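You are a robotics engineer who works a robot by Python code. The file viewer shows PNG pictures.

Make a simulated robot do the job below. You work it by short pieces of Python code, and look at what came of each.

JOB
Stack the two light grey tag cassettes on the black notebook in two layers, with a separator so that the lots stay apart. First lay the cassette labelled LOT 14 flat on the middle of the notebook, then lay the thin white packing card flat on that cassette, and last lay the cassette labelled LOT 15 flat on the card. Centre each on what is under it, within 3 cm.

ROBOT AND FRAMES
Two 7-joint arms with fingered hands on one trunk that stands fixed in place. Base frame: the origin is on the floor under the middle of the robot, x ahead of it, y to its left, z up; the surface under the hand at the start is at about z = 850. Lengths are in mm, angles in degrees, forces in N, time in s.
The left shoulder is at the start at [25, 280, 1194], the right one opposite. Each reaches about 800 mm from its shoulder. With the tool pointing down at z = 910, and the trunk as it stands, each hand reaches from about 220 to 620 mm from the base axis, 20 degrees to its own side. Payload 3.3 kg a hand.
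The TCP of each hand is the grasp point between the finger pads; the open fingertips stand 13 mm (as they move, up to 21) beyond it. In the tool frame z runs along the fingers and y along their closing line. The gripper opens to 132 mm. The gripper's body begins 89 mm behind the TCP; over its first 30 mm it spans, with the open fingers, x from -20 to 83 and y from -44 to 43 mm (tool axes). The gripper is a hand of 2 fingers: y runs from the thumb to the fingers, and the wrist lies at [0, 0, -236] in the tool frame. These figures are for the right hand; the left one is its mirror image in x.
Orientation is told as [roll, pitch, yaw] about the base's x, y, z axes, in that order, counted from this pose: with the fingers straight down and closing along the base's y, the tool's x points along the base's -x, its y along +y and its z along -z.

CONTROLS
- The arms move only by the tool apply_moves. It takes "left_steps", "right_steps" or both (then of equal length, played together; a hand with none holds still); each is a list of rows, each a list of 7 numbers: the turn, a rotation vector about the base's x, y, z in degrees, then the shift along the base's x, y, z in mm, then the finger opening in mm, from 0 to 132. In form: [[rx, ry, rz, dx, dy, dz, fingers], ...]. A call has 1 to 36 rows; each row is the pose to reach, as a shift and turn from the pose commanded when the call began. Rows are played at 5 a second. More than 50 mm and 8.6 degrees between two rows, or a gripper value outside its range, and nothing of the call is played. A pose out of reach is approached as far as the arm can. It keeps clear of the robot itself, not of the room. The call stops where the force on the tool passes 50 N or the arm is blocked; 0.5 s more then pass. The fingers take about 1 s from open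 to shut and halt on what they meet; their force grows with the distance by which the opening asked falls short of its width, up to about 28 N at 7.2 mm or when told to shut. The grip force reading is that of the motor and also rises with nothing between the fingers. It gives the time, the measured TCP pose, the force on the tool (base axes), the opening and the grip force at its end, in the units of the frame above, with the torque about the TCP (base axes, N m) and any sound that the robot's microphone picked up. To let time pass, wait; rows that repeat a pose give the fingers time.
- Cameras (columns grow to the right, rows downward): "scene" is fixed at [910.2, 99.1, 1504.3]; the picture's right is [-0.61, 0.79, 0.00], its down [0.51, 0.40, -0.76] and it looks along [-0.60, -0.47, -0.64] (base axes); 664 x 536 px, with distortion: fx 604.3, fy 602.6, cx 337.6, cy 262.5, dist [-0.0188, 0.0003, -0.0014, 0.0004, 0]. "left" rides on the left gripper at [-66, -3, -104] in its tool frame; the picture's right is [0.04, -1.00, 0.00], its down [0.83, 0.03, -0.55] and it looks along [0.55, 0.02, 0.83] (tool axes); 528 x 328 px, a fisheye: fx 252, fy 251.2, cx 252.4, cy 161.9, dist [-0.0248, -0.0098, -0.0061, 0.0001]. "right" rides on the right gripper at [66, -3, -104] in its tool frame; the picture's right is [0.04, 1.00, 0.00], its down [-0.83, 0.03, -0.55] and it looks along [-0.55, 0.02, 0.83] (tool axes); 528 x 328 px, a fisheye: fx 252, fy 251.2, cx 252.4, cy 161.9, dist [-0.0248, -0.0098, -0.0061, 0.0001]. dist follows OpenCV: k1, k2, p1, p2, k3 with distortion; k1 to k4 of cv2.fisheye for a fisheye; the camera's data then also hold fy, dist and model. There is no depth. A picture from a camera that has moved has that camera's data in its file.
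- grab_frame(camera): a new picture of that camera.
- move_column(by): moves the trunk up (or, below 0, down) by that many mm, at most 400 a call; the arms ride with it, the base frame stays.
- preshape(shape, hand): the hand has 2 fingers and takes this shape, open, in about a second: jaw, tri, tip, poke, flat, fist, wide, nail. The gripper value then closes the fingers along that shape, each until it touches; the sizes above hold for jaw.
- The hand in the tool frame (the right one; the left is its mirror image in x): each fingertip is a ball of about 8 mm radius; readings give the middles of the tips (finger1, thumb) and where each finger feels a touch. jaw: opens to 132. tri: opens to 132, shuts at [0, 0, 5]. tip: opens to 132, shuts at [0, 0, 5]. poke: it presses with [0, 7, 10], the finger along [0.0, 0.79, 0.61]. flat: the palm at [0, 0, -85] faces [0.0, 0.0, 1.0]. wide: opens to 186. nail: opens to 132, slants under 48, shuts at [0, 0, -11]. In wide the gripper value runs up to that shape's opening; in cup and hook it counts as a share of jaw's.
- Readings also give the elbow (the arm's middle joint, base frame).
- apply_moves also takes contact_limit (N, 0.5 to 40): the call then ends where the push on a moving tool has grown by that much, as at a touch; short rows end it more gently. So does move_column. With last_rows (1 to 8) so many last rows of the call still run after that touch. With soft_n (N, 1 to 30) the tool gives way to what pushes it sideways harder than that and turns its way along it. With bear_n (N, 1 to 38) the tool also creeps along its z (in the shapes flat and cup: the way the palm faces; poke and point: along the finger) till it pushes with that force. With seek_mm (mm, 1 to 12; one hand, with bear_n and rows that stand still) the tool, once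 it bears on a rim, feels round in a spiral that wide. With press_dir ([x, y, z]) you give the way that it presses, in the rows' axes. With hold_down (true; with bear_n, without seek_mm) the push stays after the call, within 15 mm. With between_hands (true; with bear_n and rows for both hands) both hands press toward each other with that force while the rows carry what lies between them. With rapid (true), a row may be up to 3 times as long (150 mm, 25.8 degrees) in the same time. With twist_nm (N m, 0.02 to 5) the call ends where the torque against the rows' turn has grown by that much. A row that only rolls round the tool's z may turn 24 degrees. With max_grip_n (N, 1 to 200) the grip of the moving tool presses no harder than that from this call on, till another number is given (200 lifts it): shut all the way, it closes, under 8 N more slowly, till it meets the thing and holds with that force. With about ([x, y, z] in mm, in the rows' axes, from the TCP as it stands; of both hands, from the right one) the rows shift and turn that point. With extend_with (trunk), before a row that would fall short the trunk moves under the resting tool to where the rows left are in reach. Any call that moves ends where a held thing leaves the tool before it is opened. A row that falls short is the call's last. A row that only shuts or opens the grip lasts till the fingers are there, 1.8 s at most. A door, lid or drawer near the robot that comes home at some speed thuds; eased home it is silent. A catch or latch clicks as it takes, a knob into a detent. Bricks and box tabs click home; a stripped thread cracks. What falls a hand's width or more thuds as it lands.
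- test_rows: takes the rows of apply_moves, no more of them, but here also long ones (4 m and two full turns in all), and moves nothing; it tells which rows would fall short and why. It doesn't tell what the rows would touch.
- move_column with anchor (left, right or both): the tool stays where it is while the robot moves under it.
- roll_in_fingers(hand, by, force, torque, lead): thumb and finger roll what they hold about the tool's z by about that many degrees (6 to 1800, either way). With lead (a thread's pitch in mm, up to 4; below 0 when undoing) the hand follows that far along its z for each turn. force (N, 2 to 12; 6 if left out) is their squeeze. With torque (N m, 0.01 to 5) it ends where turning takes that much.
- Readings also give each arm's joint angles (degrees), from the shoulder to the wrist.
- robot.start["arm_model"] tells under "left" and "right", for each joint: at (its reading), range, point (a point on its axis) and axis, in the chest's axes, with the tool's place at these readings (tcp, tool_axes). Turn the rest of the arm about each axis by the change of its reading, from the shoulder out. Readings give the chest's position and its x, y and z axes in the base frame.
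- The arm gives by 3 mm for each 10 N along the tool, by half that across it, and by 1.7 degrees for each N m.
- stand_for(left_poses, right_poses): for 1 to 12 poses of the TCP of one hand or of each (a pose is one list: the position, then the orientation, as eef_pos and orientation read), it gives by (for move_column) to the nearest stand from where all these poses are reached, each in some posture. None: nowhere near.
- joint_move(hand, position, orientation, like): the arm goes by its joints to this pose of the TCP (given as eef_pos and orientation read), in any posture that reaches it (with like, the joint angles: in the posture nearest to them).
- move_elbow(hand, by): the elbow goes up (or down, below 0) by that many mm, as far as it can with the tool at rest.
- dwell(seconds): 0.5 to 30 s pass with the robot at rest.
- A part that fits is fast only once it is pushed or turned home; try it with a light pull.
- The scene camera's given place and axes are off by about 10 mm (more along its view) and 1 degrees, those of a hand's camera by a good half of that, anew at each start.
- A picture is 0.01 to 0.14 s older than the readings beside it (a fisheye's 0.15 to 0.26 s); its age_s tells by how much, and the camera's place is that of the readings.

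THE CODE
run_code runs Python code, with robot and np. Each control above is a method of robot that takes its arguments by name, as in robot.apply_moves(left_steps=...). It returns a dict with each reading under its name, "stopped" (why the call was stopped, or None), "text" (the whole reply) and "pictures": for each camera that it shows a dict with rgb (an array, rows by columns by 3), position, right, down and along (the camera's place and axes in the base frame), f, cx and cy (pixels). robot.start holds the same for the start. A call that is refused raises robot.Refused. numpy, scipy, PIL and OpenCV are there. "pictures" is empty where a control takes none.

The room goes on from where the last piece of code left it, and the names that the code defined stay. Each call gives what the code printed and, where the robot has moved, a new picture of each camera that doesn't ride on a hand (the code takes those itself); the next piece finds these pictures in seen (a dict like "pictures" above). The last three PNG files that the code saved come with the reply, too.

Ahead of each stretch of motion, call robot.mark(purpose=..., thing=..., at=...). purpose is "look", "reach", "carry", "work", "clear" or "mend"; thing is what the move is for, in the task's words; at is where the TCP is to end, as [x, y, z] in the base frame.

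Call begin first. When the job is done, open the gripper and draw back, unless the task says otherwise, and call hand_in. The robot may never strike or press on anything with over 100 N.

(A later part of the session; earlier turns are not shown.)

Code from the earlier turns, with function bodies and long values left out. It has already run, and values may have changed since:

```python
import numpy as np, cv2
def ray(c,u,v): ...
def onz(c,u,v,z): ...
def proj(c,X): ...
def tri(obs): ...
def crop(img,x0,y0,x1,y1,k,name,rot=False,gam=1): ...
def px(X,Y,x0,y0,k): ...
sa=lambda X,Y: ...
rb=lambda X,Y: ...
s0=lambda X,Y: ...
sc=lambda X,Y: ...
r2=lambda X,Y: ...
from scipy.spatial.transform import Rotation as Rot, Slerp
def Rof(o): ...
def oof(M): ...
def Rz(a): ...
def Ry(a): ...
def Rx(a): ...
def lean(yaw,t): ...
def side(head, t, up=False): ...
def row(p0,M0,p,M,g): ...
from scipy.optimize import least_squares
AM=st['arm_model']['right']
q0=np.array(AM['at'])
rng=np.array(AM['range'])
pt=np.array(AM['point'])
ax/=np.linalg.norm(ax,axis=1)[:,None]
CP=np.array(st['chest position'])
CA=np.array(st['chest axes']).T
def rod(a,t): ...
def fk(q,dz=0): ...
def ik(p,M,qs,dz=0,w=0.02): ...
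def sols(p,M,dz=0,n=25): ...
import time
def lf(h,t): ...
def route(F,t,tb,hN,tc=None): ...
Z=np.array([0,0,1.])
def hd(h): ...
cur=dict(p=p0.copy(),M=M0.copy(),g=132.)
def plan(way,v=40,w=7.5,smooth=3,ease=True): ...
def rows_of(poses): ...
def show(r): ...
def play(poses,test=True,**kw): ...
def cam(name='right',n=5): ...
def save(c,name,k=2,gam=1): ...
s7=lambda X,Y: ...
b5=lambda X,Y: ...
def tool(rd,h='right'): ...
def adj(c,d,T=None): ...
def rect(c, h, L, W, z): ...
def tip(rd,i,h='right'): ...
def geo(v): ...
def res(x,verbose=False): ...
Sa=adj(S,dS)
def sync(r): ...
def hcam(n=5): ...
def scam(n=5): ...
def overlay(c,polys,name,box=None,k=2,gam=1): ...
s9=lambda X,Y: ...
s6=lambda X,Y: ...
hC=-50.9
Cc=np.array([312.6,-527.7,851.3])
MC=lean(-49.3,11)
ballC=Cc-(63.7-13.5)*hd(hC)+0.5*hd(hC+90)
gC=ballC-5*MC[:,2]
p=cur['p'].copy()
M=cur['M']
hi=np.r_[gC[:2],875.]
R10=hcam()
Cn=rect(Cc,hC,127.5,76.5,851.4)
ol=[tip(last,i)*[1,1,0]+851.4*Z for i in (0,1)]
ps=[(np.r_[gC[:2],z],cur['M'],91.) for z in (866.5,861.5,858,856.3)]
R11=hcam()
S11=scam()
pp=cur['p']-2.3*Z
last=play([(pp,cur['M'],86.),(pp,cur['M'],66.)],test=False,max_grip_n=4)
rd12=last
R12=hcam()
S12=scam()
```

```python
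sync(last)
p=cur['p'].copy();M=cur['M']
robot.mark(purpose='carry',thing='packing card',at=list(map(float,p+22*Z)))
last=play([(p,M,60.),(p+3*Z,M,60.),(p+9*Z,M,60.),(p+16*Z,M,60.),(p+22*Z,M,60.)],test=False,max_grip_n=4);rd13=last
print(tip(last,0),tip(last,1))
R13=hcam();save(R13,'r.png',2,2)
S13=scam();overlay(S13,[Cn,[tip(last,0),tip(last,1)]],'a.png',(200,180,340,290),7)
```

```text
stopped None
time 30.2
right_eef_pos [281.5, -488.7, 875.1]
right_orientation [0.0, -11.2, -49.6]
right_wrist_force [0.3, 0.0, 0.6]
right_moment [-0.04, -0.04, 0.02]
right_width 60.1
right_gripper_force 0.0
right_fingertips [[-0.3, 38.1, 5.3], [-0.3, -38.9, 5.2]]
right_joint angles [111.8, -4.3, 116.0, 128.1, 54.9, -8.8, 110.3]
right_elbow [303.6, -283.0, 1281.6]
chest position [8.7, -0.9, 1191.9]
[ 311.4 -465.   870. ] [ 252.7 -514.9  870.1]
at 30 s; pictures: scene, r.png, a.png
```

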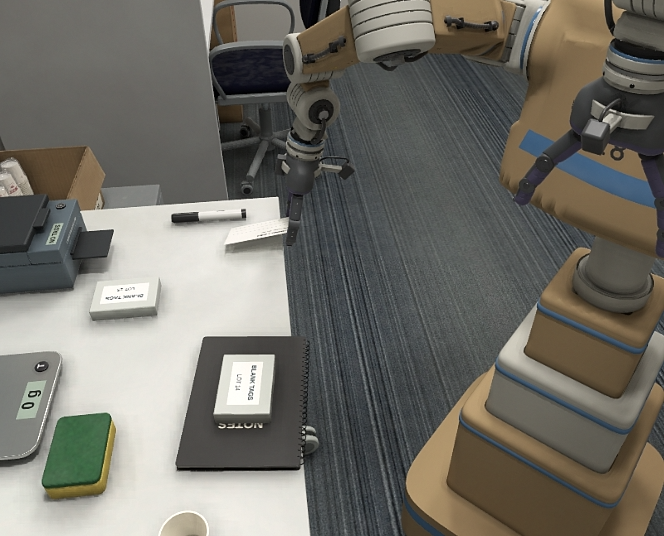

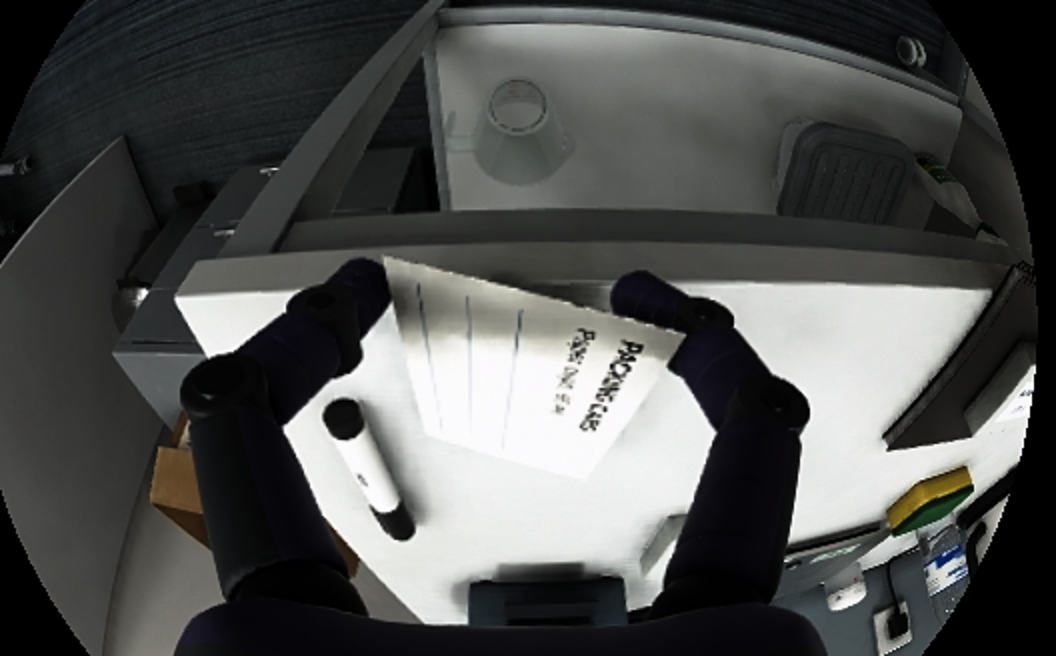

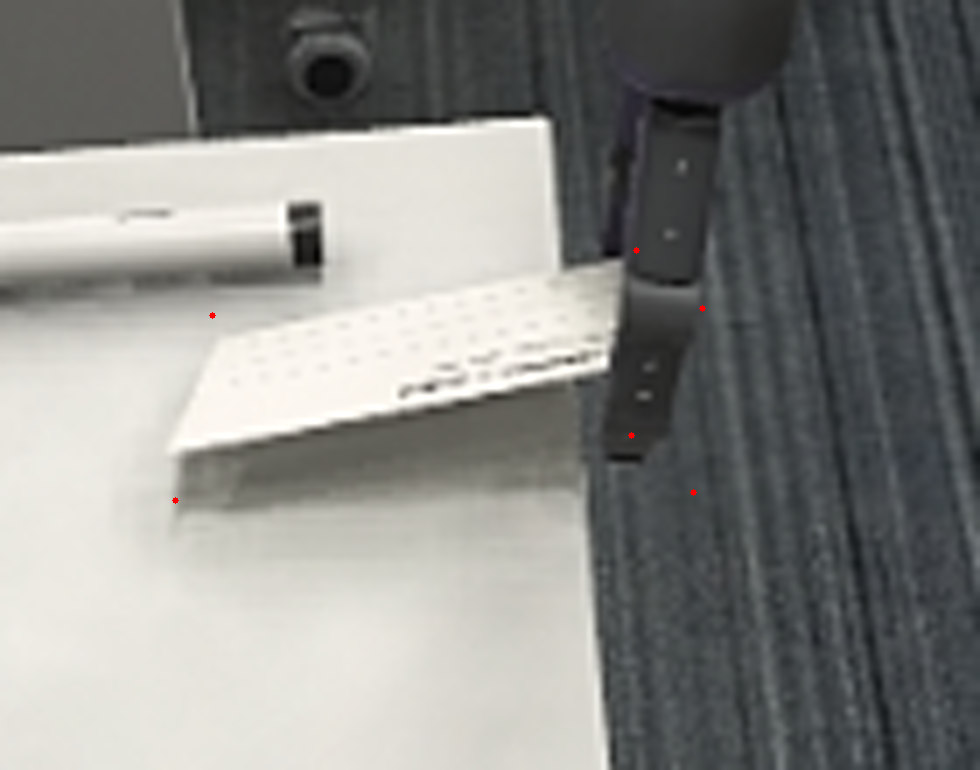

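```python
sync(last)
def test(way):
    return robot.test_rows(right_steps=[[float(x) for x in row(cur['p'],cur['M'],p,M,g)] for p,M,g in way])['text'].split('\n')[0]
def mixM(A,B,s): return Rot.from_rotvec(Rot.from_matrix(B@A.T).as_rotvec()*s).as_matrix()@A
pk=np.array([276.,-483,855]);Nc=np.array([582.,-302,0])
for t in (20,30,35,40,45,50):
  for tp in (t,):
    Mp=side(-51,t);Mq=side(38,tp);pl=Nc-60*hd(38)+886*Z
    way=[(cur['p']-15*hd(-51)+10*Z,cur['M'],60),(pk-40*hd(-51)+30*Z,mixM(cur['M'],Mp,.5),50),(pk-35*hd(-51),Mp,40),(pk,Mp,40),(pk+90*Z,Mp,0),((pk+pl)/2+90*Z,side(-6,tp),0),(pl+70*Z,Mq,0),(pl,Mq,0),(pl-30*hd(38),Mq,20),(pl-40*hd(38)+60*Z,Mq,40),([560,-575,920],lean(-45,28),90),([563,-579,866],lean(-45,28),90)]
    print(t,tp,test(way))
q=np.array(last['right_joint angles'])
for t in (30,40,50):
  print(t)
  qq=q.copy()
  for s in np.linspace(0,1,6)[1:]:
    qq,e=ik(pk,mixM(cur['M'],side(-51,t),s),qq)
  print(qq,e,fk(qq)[2][3:6])
```

```text
20 20 right hand would fall short: row 2, 3, 4, 5, 6, 7, 8, 9, 10, 11 (row 2: the arm would meet the robot's body; short by 15.0 mm and 23.0 degrees; another posture of the arm reaches the last pose; with extend_with the robot looks for a place from which the rows are in reach)
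30 30 right hand would fall short: row 2, 3, 4, 5, 6, 7, 8, 9, 10, 11 (row 2: joint 3, 4 at its end (1 is at the shoulder); short by 12.0 mm and 16.0 degrees; another posture of the arm reaches the last pose; with extend_with the robot looks for a place from which the rows are in reach)
35 35 right hand would fall short: row 2, 3, 4, 5, 6, 7, 8, 9, 10, 11 (row 2: joint 3, 4 at its end (1 is at the shoulder); short by 11.0 mm and 13.0 degrees; another posture of the arm reaches the last pose; with extend_with the robot looks for a place from which the rows are in reach)
40 40 right hand would fall short: row 2, 3, 4, 5, 6, 7, 8, 9, 10, 11 (row 2: joint 3, 4 at its end (1 is at the shoulder); short by 10.0 mm and 12.0 degrees; another posture of the arm reaches the last pose; with extend_with the robot looks for a place from which the rows are in reach)
45 45 right hand would fall short: row 2, 3, 4, 5, 6, 7, 8, 9, 10, 11 (row 2: joint 3, 4 at its end (1 is at the shoulder); short by 9.0 mm and 11.0 degrees; another posture of the arm reaches the last pose; with extend_with the robot looks for a place from which the rows are in reach)
50 50 right hand would fall short: row 2, 3, 5, 6 (row 2: joint 3, 4 at its end (1 is at the shoulder); short by 6.0 mm and 8.0 degrees; another posture of the arm reaches the last pose; with extend_with the robot looks for a place from which the rows are in reach)
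30
[ 90.5 -20.  144.  141.  -17.5 -66.9  90.5] 51.25371143028145 [[ 306.2 -195.7 1166. ]
 [ 205.9 -323.3 1049. ]
 [ 170.6 -380.9 1027.7]]
40
[ 93.1 -20.  144.  141.   -9.2 -64.3  81.9] 25.454651895118477 [[ 307.1 -195.7 1178.6]
 [ 212.2 -323.3 1057.2]
 [ 174.  -374.7 1027.2]]
50
[ 98.6 -20.  143.9 141.    1.4 -57.   70.1] 5.238524483530825 [[ 307.3 -195.7 1205.4]
 [ 224.4 -323.4 1075.6]
 [ 186.1 -365.6 1033.5]]
at 30 s; pictures: scene
```

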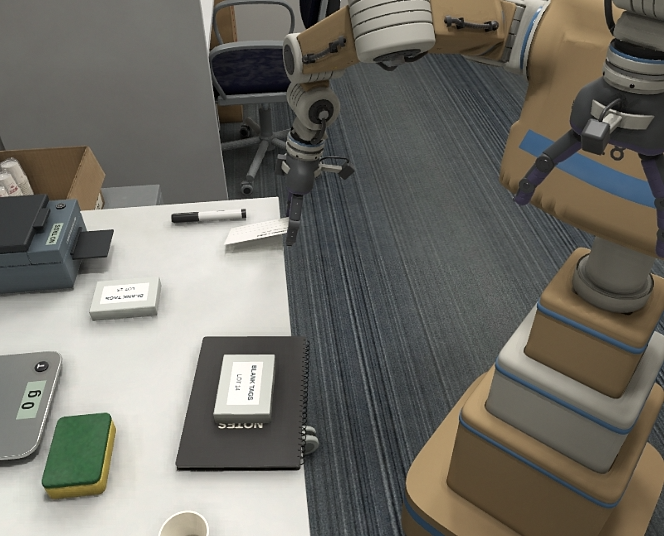

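```python
s13=lambda X,Y: px(X,Y,200,180,7)
loc=np.array([[-63.5,38.1,0],[63.5,38.1,0],[63.5,-38.1,0],[-63.5,-38.1,0]])
def fitcard(ob,x0):
    def f(x):
        P_=loc@Rot.from_euler('xyz',x[3:],degrees=True).as_matrix().T+x[:3]
        return np.concatenate([proj(c,P_[i])[0]-uv for c,i,uv in ob])
    s=least_squares(f,x0);x=s.x
    return x,loc@Rot.from_euler('xyz',x[3:],degrees=True).as_matrix().T+x[:3],s.fun
x,Pc,e=fitcard([(R13,3,r2(383,257)),(R13,0,r2(687,333)),(R13,1,r2(585,479)),(R13,2,r2(428,436)),(S13,1,s13(168,453)),(S13,2,s13(218,340))],[313,-528,870,13,10,-51])
print(x,Pc,e);p,M=tool(rd13);print((Pc-p)@M)
k4=lambda X,Y: px(X,Y,120,70,4)
x2,Pc2,e=fitcard([(R12,3,k4(280,211)),(R12,0,k4(877,342)),(S12,1,s13(168,443)),(S12,2,s13(217,323))],[313,-528,860,13,0,-51])
print(x2,Pc2,e);p,M=tool(rd12);print((Pc2-p)@M)
print(robot.grab_frame(camera='right')['text'][:300])
```

```text
[ 317.6 -524.7  872.3   14.4   11.5  -49.8] [[ 306.9 -454.8  894.2]
 [ 387.2 -549.9  868.9]
 [ 328.4 -594.6  850.3]
 [ 248.1 -499.6  875.6]] [-0.4 -0.4  0.2  0.2  0.7  0.1 -0.5 -0.2 -1.   0.7 -0.3 -0.4]
[[   5.4   41.3  -20.6]
 [-111.7   40.8   28.4]
 [-104.1  -32.9   45.9]
 [  13.   -32.5   -3.1]]
[ 314.5 -526.2  859.2   13.4   -0.8  -51.6] [[ 304.  -453.3  867.1]
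 [ 382.9 -552.8  869. ]
 [ 325.  -599.1  851.3]
 [ 246.1 -499.6  849.5]] [-0.3 -0.3  0.2  0.1 -0.3  0.3 -0.6 -0.2]
[[   7.4   40.9  -14.9]
 [-117.6   36.8    7.5]
 [-112.1  -37.3   24.4]
 [  12.9  -33.1    2. ]]
taken
at 30 s; pictures: none, as the robot has not moved
```

```python
def fkJ(q,dz=0):
    M=np.eye(3);t=np.zeros(3);pts=[];axs=[]
    for i in range(7):
        pts.append(M@pt[i]+t);axs.append(M@ax[i])
        Ri=rod(ax[i],np.radians(q[i]-q0[i])); t=t+M@(pt[i]-Ri@pt[i]); M=M@Ri
    p=M@np.array(AM['tcp'])+t; T=M@np.array(AM['tool_axes']).T
    pts=np.array(pts);axs=np.array(axs)
    J=np.vstack([CA@np.cross(axs,p-pts).T*np.pi/180,3*CA@axs.T])
    return CA@p+CP+[0,0,dz],CA@T,J
lo,hi_=rng[:,0]+3,rng[:,1]-3;lo[1]=-12
def ikf(p,M,q,dz=0,it=40):
    q=np.clip(np.array(q,float),lo,hi_)
    for k in range(it):
        a,b,J=fkJ(q,dz);e=np.r_[p-a,3*Rot.from_matrix(M@b.T).as_rotvec(degrees=True)]
        if np.linalg.norm(e)<.3: break
        free=np.ones(7,bool)
        for _ in range(3):
            Jf=J*free;d=Jf.T@np.linalg.solve(Jf@Jf.T+.3*np.eye(6),e)
            bad=((q<=lo+1e-6)&(d<0))|((q>=hi_-1e-6)&(d>0))
            if not bad.any(): break
            free&=~bad
        d*=min(1,25/max(np.abs(d).max(),1e-9));q=np.clip(q+d,lo,hi_)
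    return q,np.linalg.norm(e)
def sols(p,M,dz=0,n=40,sep=25):
    rs=np.random.RandomState(0);out=[]
    for i in range(n):
        q,e=ikf(np.array(p,float),M,rs.uniform(lo,hi_),dz)
        if e<1 and all(np.abs(q-o).max()>sep for o in out): out.append(q)
    return sorted(out,key=lambda q:q[2])
t0=time.time()
for t in (15,35):
  for nm,p,M in [('pick',pk,side(-51,t)),('pickup',pk,side(-51,t,True)),('put',Nc-60*hd(38)+890*Z,side(38,t)),('putup',Nc-60*hd(38)+890*Z,side(38,t,True))]:
    print(t,nm)
    for q in sols(p,M): print('   ',q,'elbow',fk(q)[2][3])
print(time.time()-t0)
```

```text
15 pick
15 pickup
    [-27.   15.7 -24.9 125.3  81.  -16.3  -3. ] elbow [ -85.6 -346.9  932. ]
    [-32.1  -4.2  -4.5 126.8  53.8 -12.3  -6.5] elbow [-110.  -256.2  936.2]
15 put
    [  81.5   57.1 -144.    78.9   48.1   11.4  -88.4] elbow [ 192.8 -515.2 1141.2]
    [  52.6   65.8  -90.9   83.6   18.    19.5 -107.7] elbow [ 140.  -533.7 1101.9]
    [  35.4   64.3  -63.    84.2    3.4   20.7 -116.9] elbow [ 121.2 -531.1 1076.9]
    [  17.8   54.7  -25.8   83.2  -22.5   18.8 -133.1] elbow [ 101.9 -510.1 1029.4]
    [  16.7   31.8   14.7   75.3  -62.6    2.8 -159.4] elbow [ 117.8 -439.3  965.6]
    [  56.6   -9.4   80.1   77.9   53.  -112.    27.1] elbow [ 269.4 -259.6 1030.5]
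    [  67.   -12.   109.7   83.8  -11.5 -109.    68.2] elbow [ 287.6 -245.2 1064.5]
    [  70.3   -8.5  122.1   80.9  -39.1 -110.4   85.7] elbow [ 293.7 -260.4 1074. ]
15 putup
    [  80.4   58.2 -140.8   79.7   45.7   12.2   90. ] elbow [ 188.4 -517.9 1139.6]
    [ 56.6  65.5 -97.4  83.2  21.5  19.1  74.3] elbow [ 145.  -533.1 1106.8]
    [ 39.7  65.1 -70.2  84.2   7.4  20.4  65.6] elbow [ 125.6 -532.5 1084. ]
    [ 14.7  47.3 -10.7  81.3 -36.8  15.5  37.8] elbow [ 100.5 -490.  1003.7]
    [ 21.1  23.1  29.8  70.7 -75.7  -8.9  11.7] elbow [ 138.4 -407.   954.6]
    [  56.6   -9.4   80.1   78.    52.9 -112.  -152.8] elbow [ 269.4 -259.4 1030.5]
    [  69.1  -10.3  117.1   82.6  -27.7 -109.6 -101.6] elbow [ 291.5 -252.4 1070.8]
    [  71.3   -5.7  128.1   77.9  -53.1 -112.   -85. ] elbow [ 295.3 -272.7 1076.3]
35 pick
    [  61.2   75.7 -116.9  140.1  -10.3 -103.4  -34.3] elbow [ 104.2 -555.6 1133.7]
    [  26.2   76.7  -75.7  140.2  -20.5 -103.3  -35.1] elbow [  72.9 -556.7 1111.1]
    [ -11.3   67.4  -27.2  140.3  -38.  -103.1  -36.8] elbow [  24.4 -543.5 1066.9]
    [-18.6   0.4  -5.5 140.6  81.  -45.1 141.9] elbow [ -46.4 -278.8  910.3]
    [ -20.1   35.7    9.   140.6  -79.3 -102.1  -38.5] elbow [ -32.9 -453.1  965.6]
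35 pickup
    [  44.6   76.9  -97.2  140.1  -15.3 -103.4  145.2] elbow [  88.6 -556.9 1122.7]
    [  23.1   76.4  -72.   140.2  -21.  -103.3  144.3] elbow [  70.2 -556.4 1108.9]
    [-18.4  -1.   -4.5 140.6  79.9 -45.2 -38.8] elbow [ -45.1 -272.6  910.1]
    [ -19.9   34.1   10.3  140.7  -81.  -101.9  141.1] elbow [ -33.6 -447.3  961.5]
35 put
    [ 101.3   60.8 -141.5   91.5    8.1    8.8  -91.5] elbow [ 186.4 -525.1 1198.6]
    [  70.2   67.7  -91.5   91.3  -16.1    7.8 -106.1] elbow [ 154.5 -538.3 1143. ]
    [  51.9   65.9  -64.2   90.3  -27.6    5.9 -113.1] elbow [ 144.6 -535.2 1112.5]
    [  28.5   49.7  -14.1   85.7  -56.9   -5.5 -131.5] elbow [ 139.7 -497.3 1033.4]
    [  27.8   33.6   11.4   80.4  -76.9  -21.  -144.2] elbow [ 158.3 -445.3  990.9]
    [  47.5  -10.3   50.5   86.5   53.1 -107.8   51. ] elbow [ 248.7 -249.2 1004.7]
    [  67.8  -10.5  108.6   80.9  -75.  -112.   130.4] elbow [ 290.3 -253.  1068. ]
    [101.1  14.3 140.9  80.   77.7 -21.8 -48. ] elbow [ 304.9 -368.8 1218.2]
35 putup
    [ 102.2   60.3 -143.    91.6    9.     8.5   89.1] elbow [ 187.7 -524.2 1200.7]
    [  81.8   66.9 -108.7   91.6   -8.9    8.5   78.3] elbow [ 162.5 -537.1 1161. ]
    [ 59.5  67.1 -75.8  90.8 -22.5   6.9  70. ] elbow [ 148.4 -537.3 1126.1]
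    [ 32.6  56.4 -27.9  87.6 -47.2  -0.5  54.7] elbow [ 137.7 -514.9 1059.1]
    [ 27.   38.2   4.4  82.1 -71.4 -16.   39.3] elbow [ 150.8 -461.5 1000.3]
    [  48.   -11.8   53.6   87.9   45.7 -107.  -124.3] elbow [ 249.1 -242.2 1006.5]
    [  67.8  -10.5  108.7   80.9  -75.  -112.   -49.6] elbow [ 290.2 -253.  1068. ]
    [ 99.2  12.  136.6  78.9  81.  -25.3 134. ] elbow [ 308.3 -359.3 1210.6]
7.461390972137451
at 30 s; pictures: none, as the robot has not moved
```

```python
sync(last)
p=cur['p'].copy();M=cur['M'];o=-hd(-50.5)
pe=np.r_[(p+3*o)[:2],856.5]
robot.mark(purpose='mend',thing='packing card',at=list(map(float,pe)))
ps=[(p-4*Z,M,60.),(p-10*Z+1*o,M,60.),(p-15*Z+2*o,M,60.),(pe,M,60.),(pe,M,70.),(pe,M,80.),(pe,M,90.)]
last=play(ps,test=False,max_grip_n=4);rd14=last
R14=hcam();save(R14,'r.png',2,2)
S14=scam();overlay(S14,[Cn,[tip(last,0),tip(last,1)]],'a.png',(200,180,340,290),7)
print('partition foot',onz(R13,*r2(125,135),0),onz(R13,*r2(160,215),0))
print('chair',onz(Sa,312,173,0),onz(Sa,248,195,0))
```

```text
stopped None
time 32.5
right_eef_pos [279.4, -486.3, 856.9]
right_orientation [0.0, -11.1, -49.6]
right_wrist_force [0.7, -0.3, -0.2]
right_moment [0.02, 0.0, 0.01]
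right_width 89.5
right_gripper_force 0.0
right_fingertips [[-0.5, 52.4, 5.0], [0.0, -54.7, 5.6]]
right_joint angles [108.8, -3.8, 118.2, 127.3, 54.4, -12.1, 111.5]
right_elbow [304.6, -287.3, 1265.2]
chest position [8.7, -0.9, 1191.9]
partition foot [ -272.5 -1317.3    -0. ] [  -79.2 -1492.2     0. ]
chair [ -948.7 -1502.7     0. ] [ -631.2 -1610.      0. ]
at 32 s; pictures: scene, r.png, a.png
```

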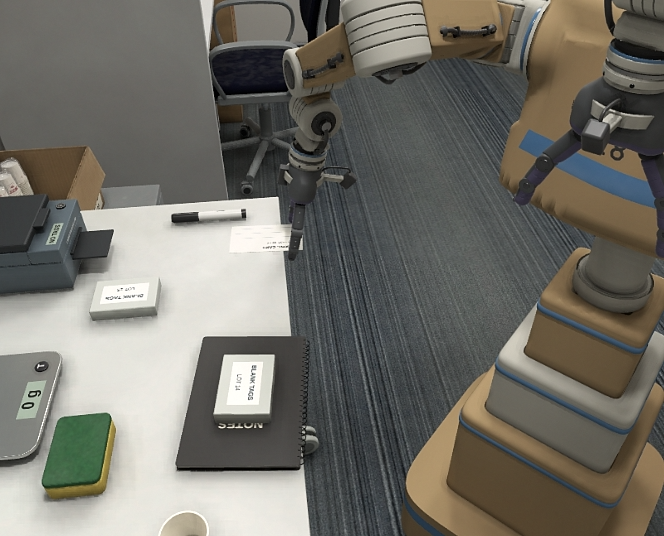

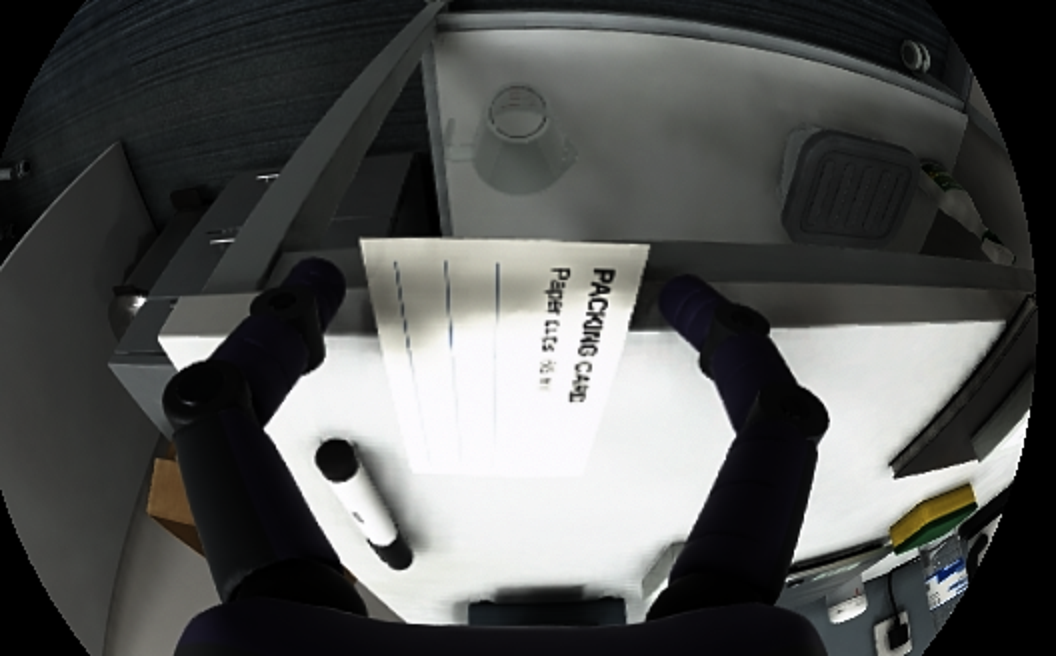

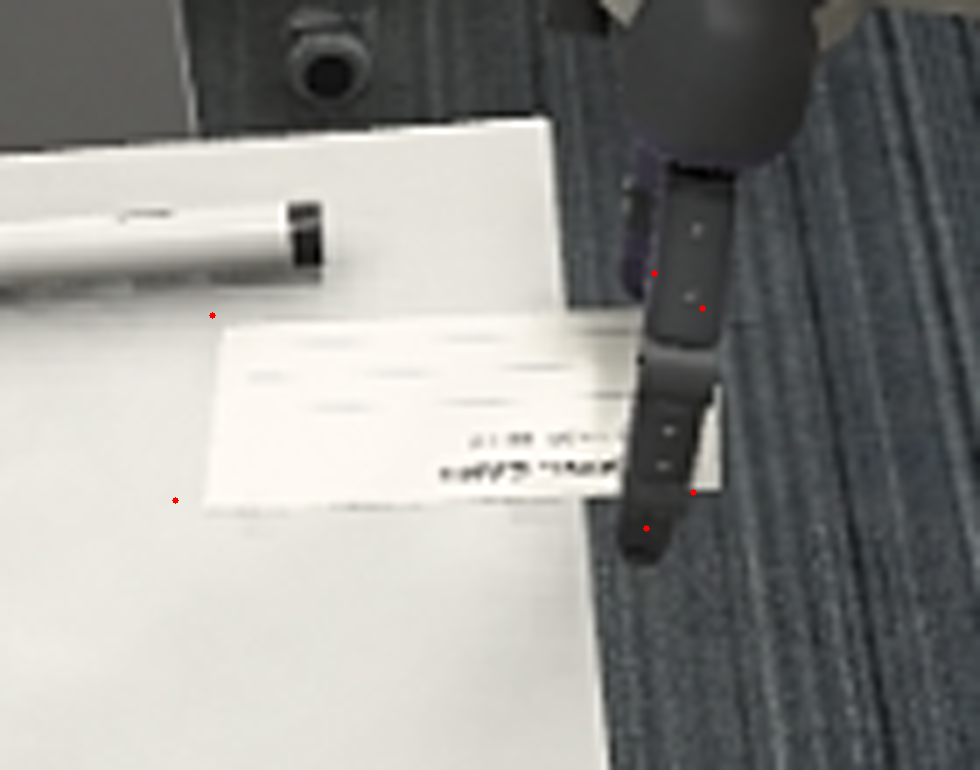

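```python
sync(last)
q=np.array([onz(R14,*r2(*u),851) for u in [(650,245),(582,476),(415,472),(359,238)]]);print(q,q.mean(0),np.linalg.norm(q-np.roll(q,-1,0),axis=1),q[:,0]-q[:,1])
d=(q[1]+q[2]-q[0]-q[3]);hC=np.degrees(np.arctan2(d[1],d[0]));Cend=(q[0]+q[3])/2;print(hC,Cend)
qs=np.array(last['right_joint angles'])
Mp=side(hC,12,True);pinch=Cend+12*hd(hC)-5*Mp[:,2]
pre=pinch-40*hd(hC)+5*Z
for nm,pp in(('pinch',pinch),('pre',pre),('prehi',pre+70*Z)):
    print(nm,pp)
    for q in sols(pp,Mp,n=30,sep=10): print('   ',q,'elbow',fk(q)[2][3])
qa,_=ikf(cur['p']+60*Z,cur['M'],qs)
qb,e=ikf(pre,Mp,[-28,5,-15,125,68,-14,-5]);print(qa,qb,e)
for s in np.linspace(0,1,11):
    a,b,P_=fk(qa+(qb-qa)*s);print(a,'dir',np.round(b[:,2],2).tolist(),'elb',P_[3])
print(test([(cur['p']+60*Z,cur['M'],90),(pre,Mp,40)]))
```

```text
[[ 295.  -450.6  851. ]
 [ 379.  -545.2  851. ]
 [ 323.2 -594.3  851. ]
 [ 239.  -500.5  851. ]] [ 309.  -522.6  851. ] [126.5  74.4 126.   75. ] [745.6 924.2 917.4 739.5]
-48.205036128510834 [ 267.  -475.6  851. ]
pinch [ 271.7 -480.9  852. ]
    [-29.3  19.6 -27.9 122.4  81.  -12.3   3.8] elbow [ -93.9 -364.8  941.2]
    [-33.2  10.3 -17.  123.5  67.7  -9.7   1.7] elbow [-114.4 -323.4  941.2]
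    [-35.6  -2.5  -4.1 124.4  50.2  -6.9  -0.9] elbow [-125.6 -264.7  944.4]
    [-35.6 -12.    5.1 125.   37.4  -5.6  -3.2] elbow [-122.2 -221.7  948.8]
pre [ 245.1 -451.1  857. ]
    [-37.3   8.1 -23.6 126.8  72.   -3.2  -0.9] elbow [-134.2 -309.7  951.3]
    [-40.9  -2.8 -12.4 127.6  56.3  -1.3  -2.6] elbow [-148.3 -259.5  960.3]
    [-42.3 -12.   -3.7 128.   43.5  -0.   -4.2] elbow [-149.3 -217.4  968.6]
prehi [ 245.1 -451.1  927. ]
[117.7  -6.3 111.5 130.1  56.1  -1.8 108.2] [-38.6   5.1 -20.4 127.1  67.5  -2.6  -1.4] 0.0831089554291583
[ 279.4 -486.3  916.9] dir [0.13, -0.15, -0.98] elb [ 294.1 -273.8 1313.4]
[ 192.8 -560.8  915.7] dir [-0.12, -0.34, -0.93] elb [ 315.6 -281.2 1243.3]
[ 121.7 -621.6  951.5] dir [-0.34, -0.52, -0.79] elb [ 318.8 -287.3 1170.2]
[  82.4 -665.8 1011.6] dir [-0.49, -0.68, -0.55] elb [ 303.8 -291.8 1098.6]
[  82.7 -691.  1076.5] dir [-0.52, -0.81, -0.28] elb [ 271.2 -294.9 1032.6]
[ 119.7 -696.2 1125. ] dir [-0.44, -0.9, -0.02] elb [ 222.6 -296.8  976.3]
[ 180.2 -681.1 1140. ] dir [-0.24, -0.95, 0.18] elb [ 160.5 -297.5  933.6]
[ 243.7 -646.7 1112.6] dir [0.02, -0.96, 0.27] elb [  88.4 -297.5  907.9]
[ 287.  -594.9 1045.5] dir [0.3, -0.93, 0.23] elb [  10.6 -297.   901.9]
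[ 291.  -528.5  952.8] dir [0.53, -0.85, 0.05] elb [ -67.4 -296.3  917.1]
[ 245.1 -451.1  857.1] dir [0.65, -0.73, -0.21] elb [-139.6 -295.9  953.7]
right hand would fall short: row 2 (row 2: joint 4 at its end (1 is at the shoulder); short by 61.0 mm and 84.0 degrees; another posture of the arm reaches the last pose; with extend_with the robot looks for a place from which the rows are in reach)
at 32 s; pictures: scene
```

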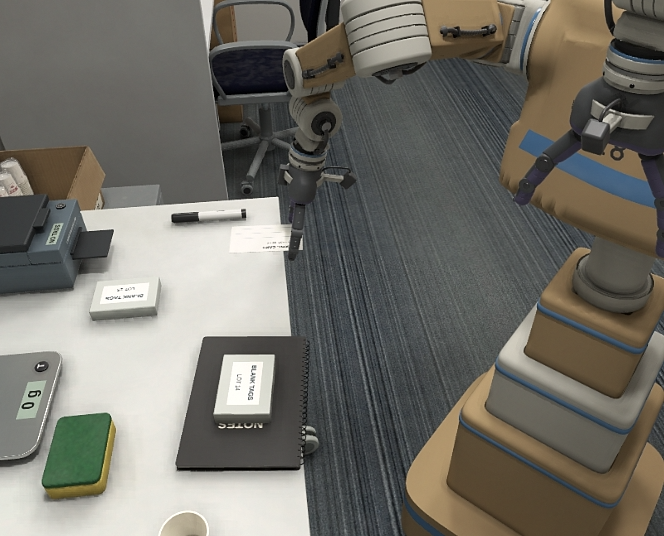

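```python
qa,_=ikf(cur['p']+30*Z-8*hd(hC),cur['M'],qs)
def edge_d(X): return (793-(X[0]-X[1]))/1.414   # >0 outside the table
def opt(qa,qb,N=12,wq=1.2,wp=1.0,wr=2.0):
    def f(x):
        Q=np.vstack([qa,x.reshape(-1,7),qb]);F=[fkJ(q)[:2] for q in Q];o=[wq*np.diff(Q,axis=0).ravel()]
        for (a,A),(b,B) in zip(F,F[1:]): o+=[wp*(b-a),wr*Rot.from_matrix(B@A.T).as_rotvec(degrees=True)]
        for a,A in F[1:-1]:
            pen=[]
            for X in (a+A@[0,35,5],a+A@[0,-35,5],a+A@[83,0,-104],a+A@[0,55,-45],a+A@[0,-55,-45]):
                pen.append(5*max(0,min(900-X[2],50-edge_d(X))))
            o.append(pen)
        return np.concatenate(o)
    x0=np.array([qa+(qb-qa)*s for s in np.linspace(0,1,N+1)[1:-1]]).ravel()
    l=lo+3;l[1]=-4;h=hi_-4
    s=least_squares(f,np.clip(x0,np.tile(l,N-1)+.1,np.tile(h,N-1)-.1),bounds=(np.tile(l,N-1),np.tile(h,N-1)),max_nfev=15)
    return np.vstack([qa,s.x.reshape(-1,7),qb])
t0=time.time();Q=opt(qa,qb);print(time.time()-t0)
for q in Q:
    a,b,P_=fk(q);print(q,a,np.round(b[:,2],2).tolist(),'elb',P_[3])
way=[(fk(q)[0],fk(q)[1],40) for q in Q]
print(test(way))
```

```text
6.212320804595947
[113.2  -5.4 115.2 130.5  55.4  -8.1 108.8] [ 274.1 -480.3  886.9] [0.13, -0.15, -0.98] elb [ 303.4 -277.9 1290.2]
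[109.7  -3.  105.2 127.9  62.3   2.9  88. ] [ 236.1 -499.5  901.2] [-0.01, -0.11, -0.99] elb [ 307.2 -291.7 1277.8]
[100.8  -4.   95.9 118.1  67.    8.2  80.7] [ 231.1 -544.7  912.7] [-0.14, -0.2, -0.97] elb [ 316.3 -287.5 1238.1]
[ 90.4  -3.8  87.4 107.8  70.3  10.7  74.6] [ 227.4 -588.8  918.7] [-0.28, -0.32, -0.91] elb [ 319.7 -288.5 1189.1]
[77.7 -3.8 76.9 98.9 73.3 10.3 69.3] [ 226.  -629.4  925.2] [-0.39, -0.47, -0.79] elb [ 312.7 -288.1 1129.9]
[61.2 -3.9 62.6 93.  75.9  6.6 65.2] [ 227.5 -662.8  931.9] [-0.45, -0.66, -0.6] elb [ 286.3 -284.9 1057.4]
[39.7 -4.  44.3 93.6 77.   0.8 62.1] [ 232.6 -679.1  938.4] [-0.39, -0.85, -0.35] elb [ 223.8 -279.2  976.7]
[ 18.   -3.7  26.6 101.1  77.   -1.9  57. ] [ 238.8 -661.9  943.3] [-0.21, -0.97, -0.11] elb [ 134.3 -273.7  921.2]
[  2.   -2.7  13.5 109.3  76.9  -1.   48.2] [ 243.5 -627.2  945.7] [-0.01, -1.0, 0.01] elb [  57.5 -272.6  902.5]
[-11.1  -1.9   3.9 117.5  74.2   0.9  37.2] [ 247.5 -587.8  946.5] [0.19, -0.98, 0.07] elb [  -8.5 -272.   903.2]
[-21.4  -0.3  -5.3 125.   72.6   2.6  24.3] [ 250.3 -545.2  946.3] [0.36, -0.93, 0.07] elb [ -59.8 -275.5  914.2]
[-31.8   2.4 -13.7 130.6  69.9   2.7  10.5] [ 250.  -500.   930.5] [0.53, -0.85, 0.0] elb [-109.4 -285.   934.8]
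[-38.6   5.1 -20.4 127.1  67.5  -2.6  -1.4] [ 245.1 -451.1  857.1] [0.65, -0.73, -0.21] elb [-139.6 -295.9  953.7]
right hand would fall short: row 9, 10, 11, 12, 13 (row 9: the arm would meet the robot's body; short by 6.0 mm and 4.0 degrees; another posture of the arm reaches the last pose; with extend_with the robot looks for a place from which the rows are in reach)
at 32 s; pictures: scene
```

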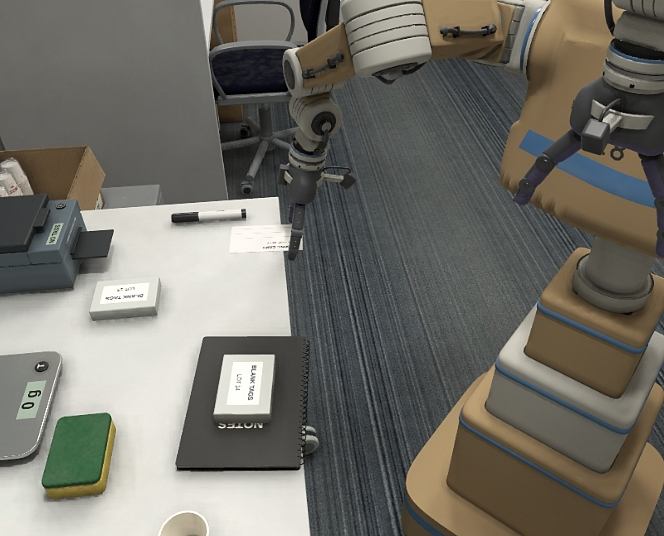

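```python
def dense(Q,k=2):
    return [Q[i]+(Q[i+1]-Q[i])*s for i in range(len(Q)-1) for s in np.arange(k)/k]+[Q[-1]]
QL=np.array([qa+(qb-qa)*s for s in np.linspace(0,1,13)])
for nm,QQ in (('lin',QL),('half',(QL+Q)/2),('opt',Q)):
    way=[(fk(q)[0],fk(q)[1],40) for q in dense(QQ)]
    print(nm,test(way))
def clear(q):
    a,A,_=fk(q);m=1e9
    for X in (a+A@[0,35,5],a+A@[0,-35,5],a+A@[75,0,-104],a+A@[0,55,-45],a+A@[0,-55,-45]):
        out=max(edge_d(X),(-391-(X[0]+X[1]))/1.414)
        m=min(m,np.hypot(max(out,0),max(X[2]-851,0))-10)
    return m
for mid in (5,6,7):
  for A_,B_ in ((Q[0],Q[mid]),(Q[mid],Q[-1])):
    pa,pb=fk(A_)[0],fk(B_)[0];u=(pb-pa)/np.linalg.norm(pb-pa)
    qq=[A_+(B_-A_)*s for s in np.linspace(0,1,21)];pp=np.array([fk(q)[0] for q in qq])
    print(mid,'dev',np.linalg.norm(np.cross(pp-pa,u),axis=1).max().round(),'minz',pp[:,2].min().round(),'clear',np.round([clear(q) for q in qq[::2]]))
print(robot.stand_for(right_poses=[list(map(float,list(p)+list(oof(M)))) for p,M in [(pre,Mp),(pinch,Mp),(pinch+25*Z+15*hd(hC),Mp),(Nc-60*hd(38)+890*Z,side(38,28,True))]])['text'])
```

```text
lin right hand would fall short: row 19, 20, 21, 22, 23, 24, 25 (row 19: joint 1, 5 at its end (1 is at the shoulder); short by 10.0 mm and 91.0 degrees; another posture of the arm reaches the last pose; with extend_with the robot looks for a place from which the rows are in reach)
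half right hand would fall short: row 17, 19, 20, 21, 22, 23, 24, 25 (row 17: the arm would meet the robot's body; short by 24.0 mm and 12.0 degrees; another posture of the arm reaches the last pose; with extend_with the robot looks for a place from which the rows are in reach)
opt right hand would fall short: row 18, 19, 20, 21, 22, 23, 24, 25 (row 18: joint 1, 5 at its end (1 is at the shoulder); short by 6.0 mm and 99.0 degrees; another posture of the arm reaches the last pose; with extend_with the robot looks for a place from which the rows are in reach)
5 dev 17.0 minz 886.0 clear [29. 19. 15. 16. 19. 23. 29. 36. 45. 56. 66.]
5 dev 89.0 minz 857.0 clear [ 66. 111. 142. 150. 146. 130. 102.  67.  26.   5.  59.]
6 dev 36.0 minz 886.0 clear [29. 17. 14. 19. 27. 42. 61. 76. 86. 89. 86.]
6 dev 61.0 minz 857.0 clear [ 86. 101. 106. 101.  89.  72.  49.  24.  16.  11.  59.]
7 dev 73.0 minz 885.0 clear [ 29.  17.  17.  29.  63.  89. 107. 117. 119. 112.  78.]
7 dev 38.0 minz 857.0 clear [78. 77. 69. 58. 45. 30. 13. 12. -3. 25. 59.]
by: 0.0
at 32 s; pictures: scene
```

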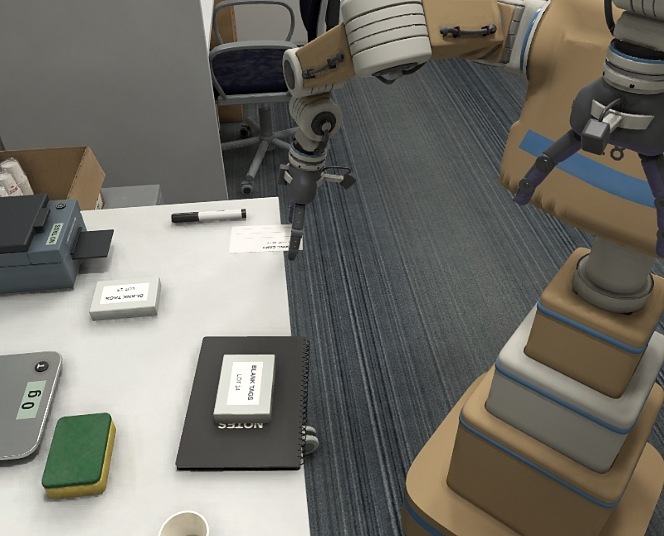

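```python
def jpath(A_,B_):
    pa,pb=fk(A_)[0],fk(B_)[0];u=(pb-pa)/np.linalg.norm(pb-pa)
    qq=[A_+(B_-A_)*s for s in np.linspace(0,1,21)];pp=np.array([fk(q)[0] for q in qq])
    s=np.clip((pp-pa)@u,0,np.linalg.norm(pb-pa));dev=np.linalg.norm(pp-pa-s[:,None]*u,axis=1)
    print('dev',dev.max().round(),'minz',pp[:,2].min().round(),'clear',np.round([clear(q) for q in qq[::2]]),'mid',pp[10])
for E1,ME in ((np.array([235.,-480,915]),side(-58,3,True)),(np.array([225.,-490,925]),side(-62,0,True)),(np.array([215.,-500,930]),side(-66,0,True))):
  qE,e=ikf(E1,ME,Q[11]);print('end',qE,e)
  for S1_,MS in ((np.array([200.,-640,960]),fk(Q[3])[1]),(np.array([200.,-680,980]),fk(Q[4])[1]),(np.array([190.,-700,1000]),fk(Q[5])[1])):
    for seed in ([105,5,105,100,62,15,80],):
        qS,e=ikf(S1_,MS,seed);print('  ',qS,round(e,1),end=' ');jpath(qS,qE)
print([oof(fk(Q[i])[1]) for i in (3,4,5)])
```

```text
end [-34.5  -0.2 -17.3 131.2  71.3   4.6  -9.4] 0.0691825892123215
   [103.6   6.   91.7 105.2  59.2  17.9  62.8] 0.1 dev 206.0 minz 915.0 clear [ 84. 142. 200. 248. 281. 283. 252. 201. 135.  68.  49.] mid [ 147.5 -689.1 1150.7]
   [96.1  4.  87.7 99.2 55.5 19.7 52.8] 0.1 dev 168.0 minz 915.0 clear [115. 175. 223. 262. 276. 261. 230. 182. 121.  63.  49.] mid [ 176.9 -689.  1143.8]
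   [ 83.7  -2.5  81.4 103.6  50.7  14.6  40. ] 0.1 dev 130.0 minz 915.0 clear [151. 199. 238. 250. 247. 231. 201. 158. 105.  60.  49.] mid [ 206.2 -676.8 1126.9]
end [-33.2  -1.5 -16.  130.2  73.1   7.9  -9.5] 0.2336898064624472
   [103.6   6.   91.7 105.2  59.2  17.9  62.8] 0.1 dev 200.0 minz 925.0 clear [ 84. 140. 197. 243. 276. 277. 247. 199. 137.  73.  54.] mid [ 141.9 -685.6 1143.7]
   [96.1  4.  87.7 99.2 55.5 19.7 52.8] 0.1 dev 163.0 minz 925.0 clear [115. 174. 220. 257. 270. 256. 226. 180. 124.  68.  54.] mid [ 170.7 -686.  1137.8]
   [ 83.7  -2.5  81.4 103.6  50.7  14.6  40. ] 0.1 dev 125.0 minz 925.0 clear [151. 198. 235. 246. 243. 227. 198. 157. 108.  65.  54.] mid [ 199.1 -674.8 1121.8]
end [-31.5  -3.  -14.5 131.   75.1   7.8 -11.6] 0.0301875032540119
   [103.6   6.   91.7 105.2  59.2  17.9  62.8] 0.1 dev 193.0 minz 930.0 clear [ 84. 137. 193. 238. 269. 270. 240. 195. 136.  76.  57.] mid [ 137.4 -683.4 1134.5]
   [96.1  4.  87.7 99.2 55.5 19.7 52.8] 0.1 dev 156.0 minz 930.0 clear [115. 173. 216. 252. 264. 249. 220. 177. 123.  72.  57.] mid [ 165.2 -684.2 1129.6]
   [ 83.7  -2.5  81.4 103.6  50.7  14.6  40. ] 0.1 dev 118.0 minz 930.0 clear [151. 196. 232. 241. 237. 221. 194. 155. 108.  68.  57.] mid [ 192.7 -673.7 1114.8]
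[array([-19.5,  15.8,  -3.4]), array([-23.7,  30.4,   9.6]), array([-25.3,  48.1,  23.4])]
at 32 s; pictures: none, as the robot has not moved
```

```python
sync(last)
p=cur['p'].copy();M=cur['M'];MS=fk(Q[4])[1];S1_=np.array([200.,-670,968])
robot.mark(purpose='mend',thing='packing card',at=list(map(float,S1_)))
poses=plan([(p+35*Z-4*hd(hC),M,90),(p+[-25,-25,75],mixM(M,MS,.15),70),(S1_,MS,36)],v=36)
print([round(float(a[0][2])) for a in poses])
last=play(poses)
E1,ME=np.array([235.,-480,915]),side(-58,3,True)
qE,e=ikf(E1,ME,[-33,3,-20,131,75,4,-9]);print(qE,e)
jpath(np.array(last['right_joint angles']),qE)
```

```text
[870, 896, 919, 928, 935, 940, 945, 949, 953, 957, 961, 964, 967, 968]
stopped None
time 35.7
right_eef_pos [199.3, -668.9, 967.8]
right_orientation [-23.4, 30.4, 10.1]
right_wrist_force [0.4, 0.1, 0.7]
right_moment [-0.03, -0.04, 0.0]
right_width 36.8
right_gripper_force 0.1
right_fingertips [[0.8, 25.4, 4.6], [-0.7, -25.7, 4.0]]
right_joint angles [99.5, 1.2, 93.3, 103.8, 48.4, 19.9, 49.7]
right_elbow [315.2, -316.4, 1231.6]
chest position [9.9, -1.5, 1190.2]
[-33.5   2.6 -20.1 131.1  75.4   4.3  -9.2] 0.04652934627927852
dev 190.0 minz 915.0 clear [106. 170. 223. 267. 290. 278. 249. 199. 135.  69.  49.] mid [ 164.5 -688.1 1158. ]
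at 36 s; pictures: scene
```

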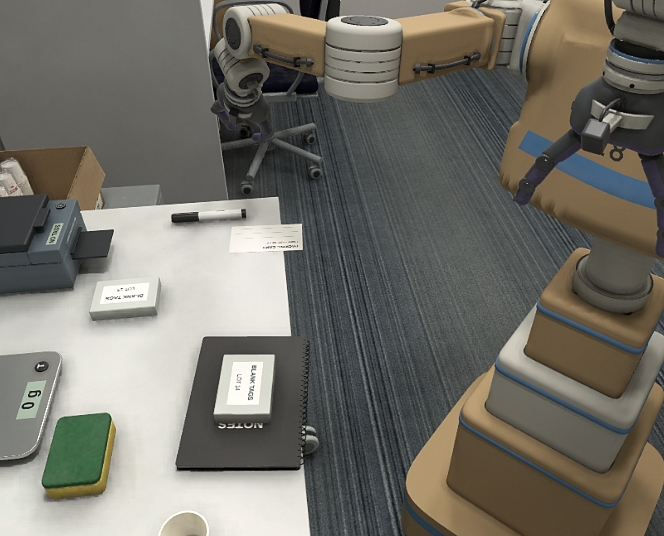

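```python
robot.mark(purpose='reach',thing='packing card',at=list(map(float,E1)))
print(oof(ME))
try:
    last=robot.joint_move(hand='right',position=list(map(float,E1)),orientation=list(map(float,oof(ME))),like=list(map(float,qE)))
    show(last);sync(last);cur['g']=36.
    R15=hcam();Cn=rect(Cend+63.5*hd(hC),hC,127,76.2,851);overlay(R15,[Cn],'r.png',gam=1.5)
except robot.Refused as ex: print(ex)
```

```text
[  87.    0. -148.]
stopped None
time 39.5
right_eef_pos [234.7, -480.2, 913.6]
right_orientation [87.1, -0.3, -147.8]
right_wrist_force [-0.2, -0.3, 0.1]
right_moment [0.01, 0.01, -0.01]
right_width 35.5
right_gripper_force 0.0
right_fingertips [[-0.9, 26.1, 5.0], [-0.4, -27.1, 5.0]]
right_joint angles [-34.7, -0.5, -17.5, 131.7, 71.0, 5.0, -10.1]
right_elbow [-124.9, -267.7, 942.2]
chest position [7.2, -0.2, 1192.4]
at 40 s; pictures: scene, r.png
```

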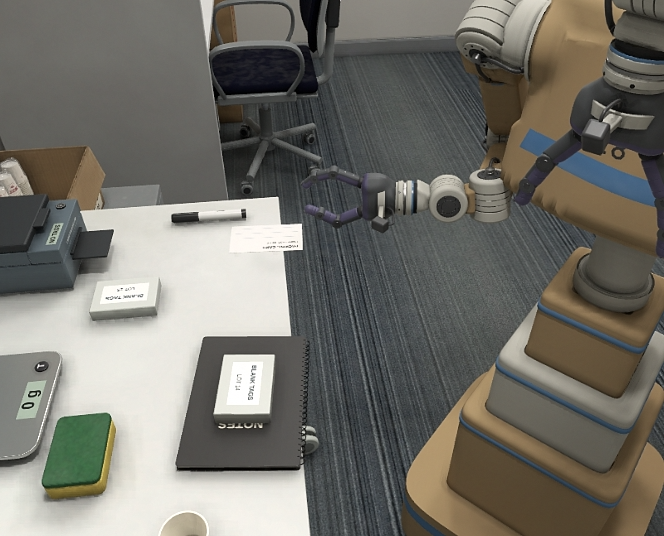

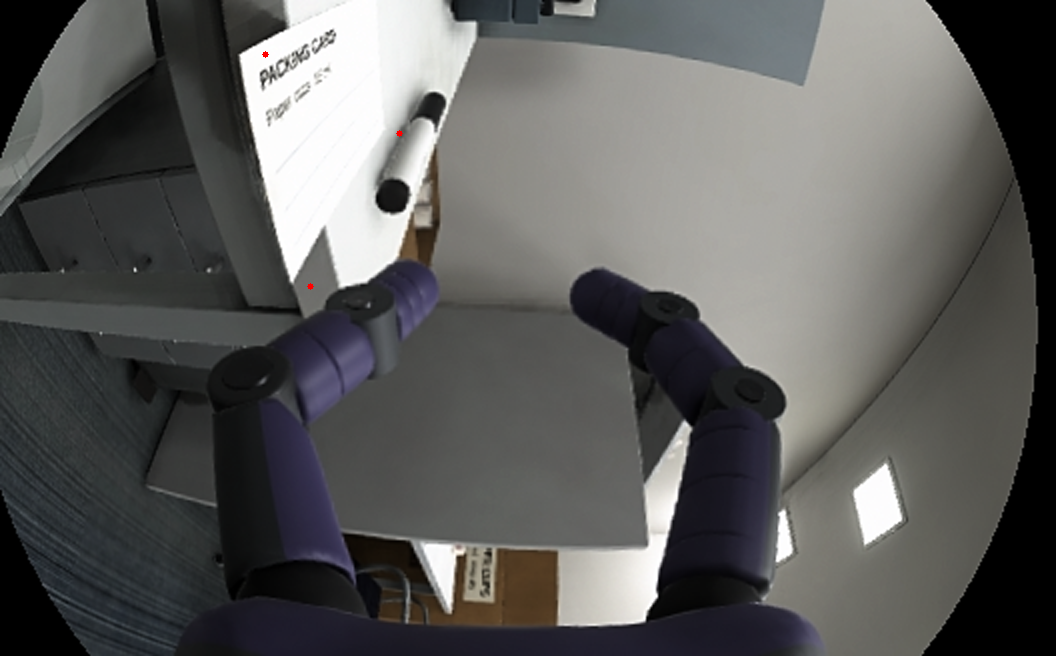

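```python
R15=hcam();overlay(R15,[Cn,[tip(last,0),tip(last,1)]],'r.png',box=(90,0,350,200),k=4,gam=1.5)
S15=scam();overlay(S15,[Cn,[tip(last,0),tip(last,1)]],'a.png',(210,150,420,270),5)
print(R15['position'],R15['age_s'])
a=hd(hC);b=hd(38)
for t,tp in ((5,25),(10,25),(10,15)):
    Mp=side(hC,t,True);pinch=Cend+12*a-5*Mp[:,2];pre=pinch-32*a
    pl=Nc-60*b+890*Z
    way=[(pre+20*Z,Mp,36),(pre,Mp,36),(pinch,Mp,36),(pinch+20*Z+5*a,Mp,0),(pinch+60*Z+35*hd(0),side(hC+8,8,True),0),((pinch+pl)/2*[1,1,0]+940*Z,side(-5,8,True),0),(pl+45*Z,side(38,10,True),0),(pl,side(38,tp,True),0),(pl-30*b,side(38,tp,True),16),(pl-40*b+60*Z,side(38,tp,True),40),
       ([540,-480,960],mixM(side(38,tp,True),lean(-45,28),.5),70),([550,-565,910],lean(-45,28),90),([563,-579,866],lean(-45,28),90),([563,-579,920],lean(-45,28),90),(Nc+935*Z,lean(38,28),60),(Nc+896*Z,lean(38,28),60)]
    print(t,tp,test(way))
    print('   card part',test(way[:10]))
```

```text
[ 236.4 -348.7  916.5] 0.228
5 25 every row is in reach
   card part every row is in reach
10 25 every row is in reach
   card part every row is in reach
10 15 every row is in reach
   card part every row is in reach
at 40 s; pictures: scene, r.png, a.png
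```

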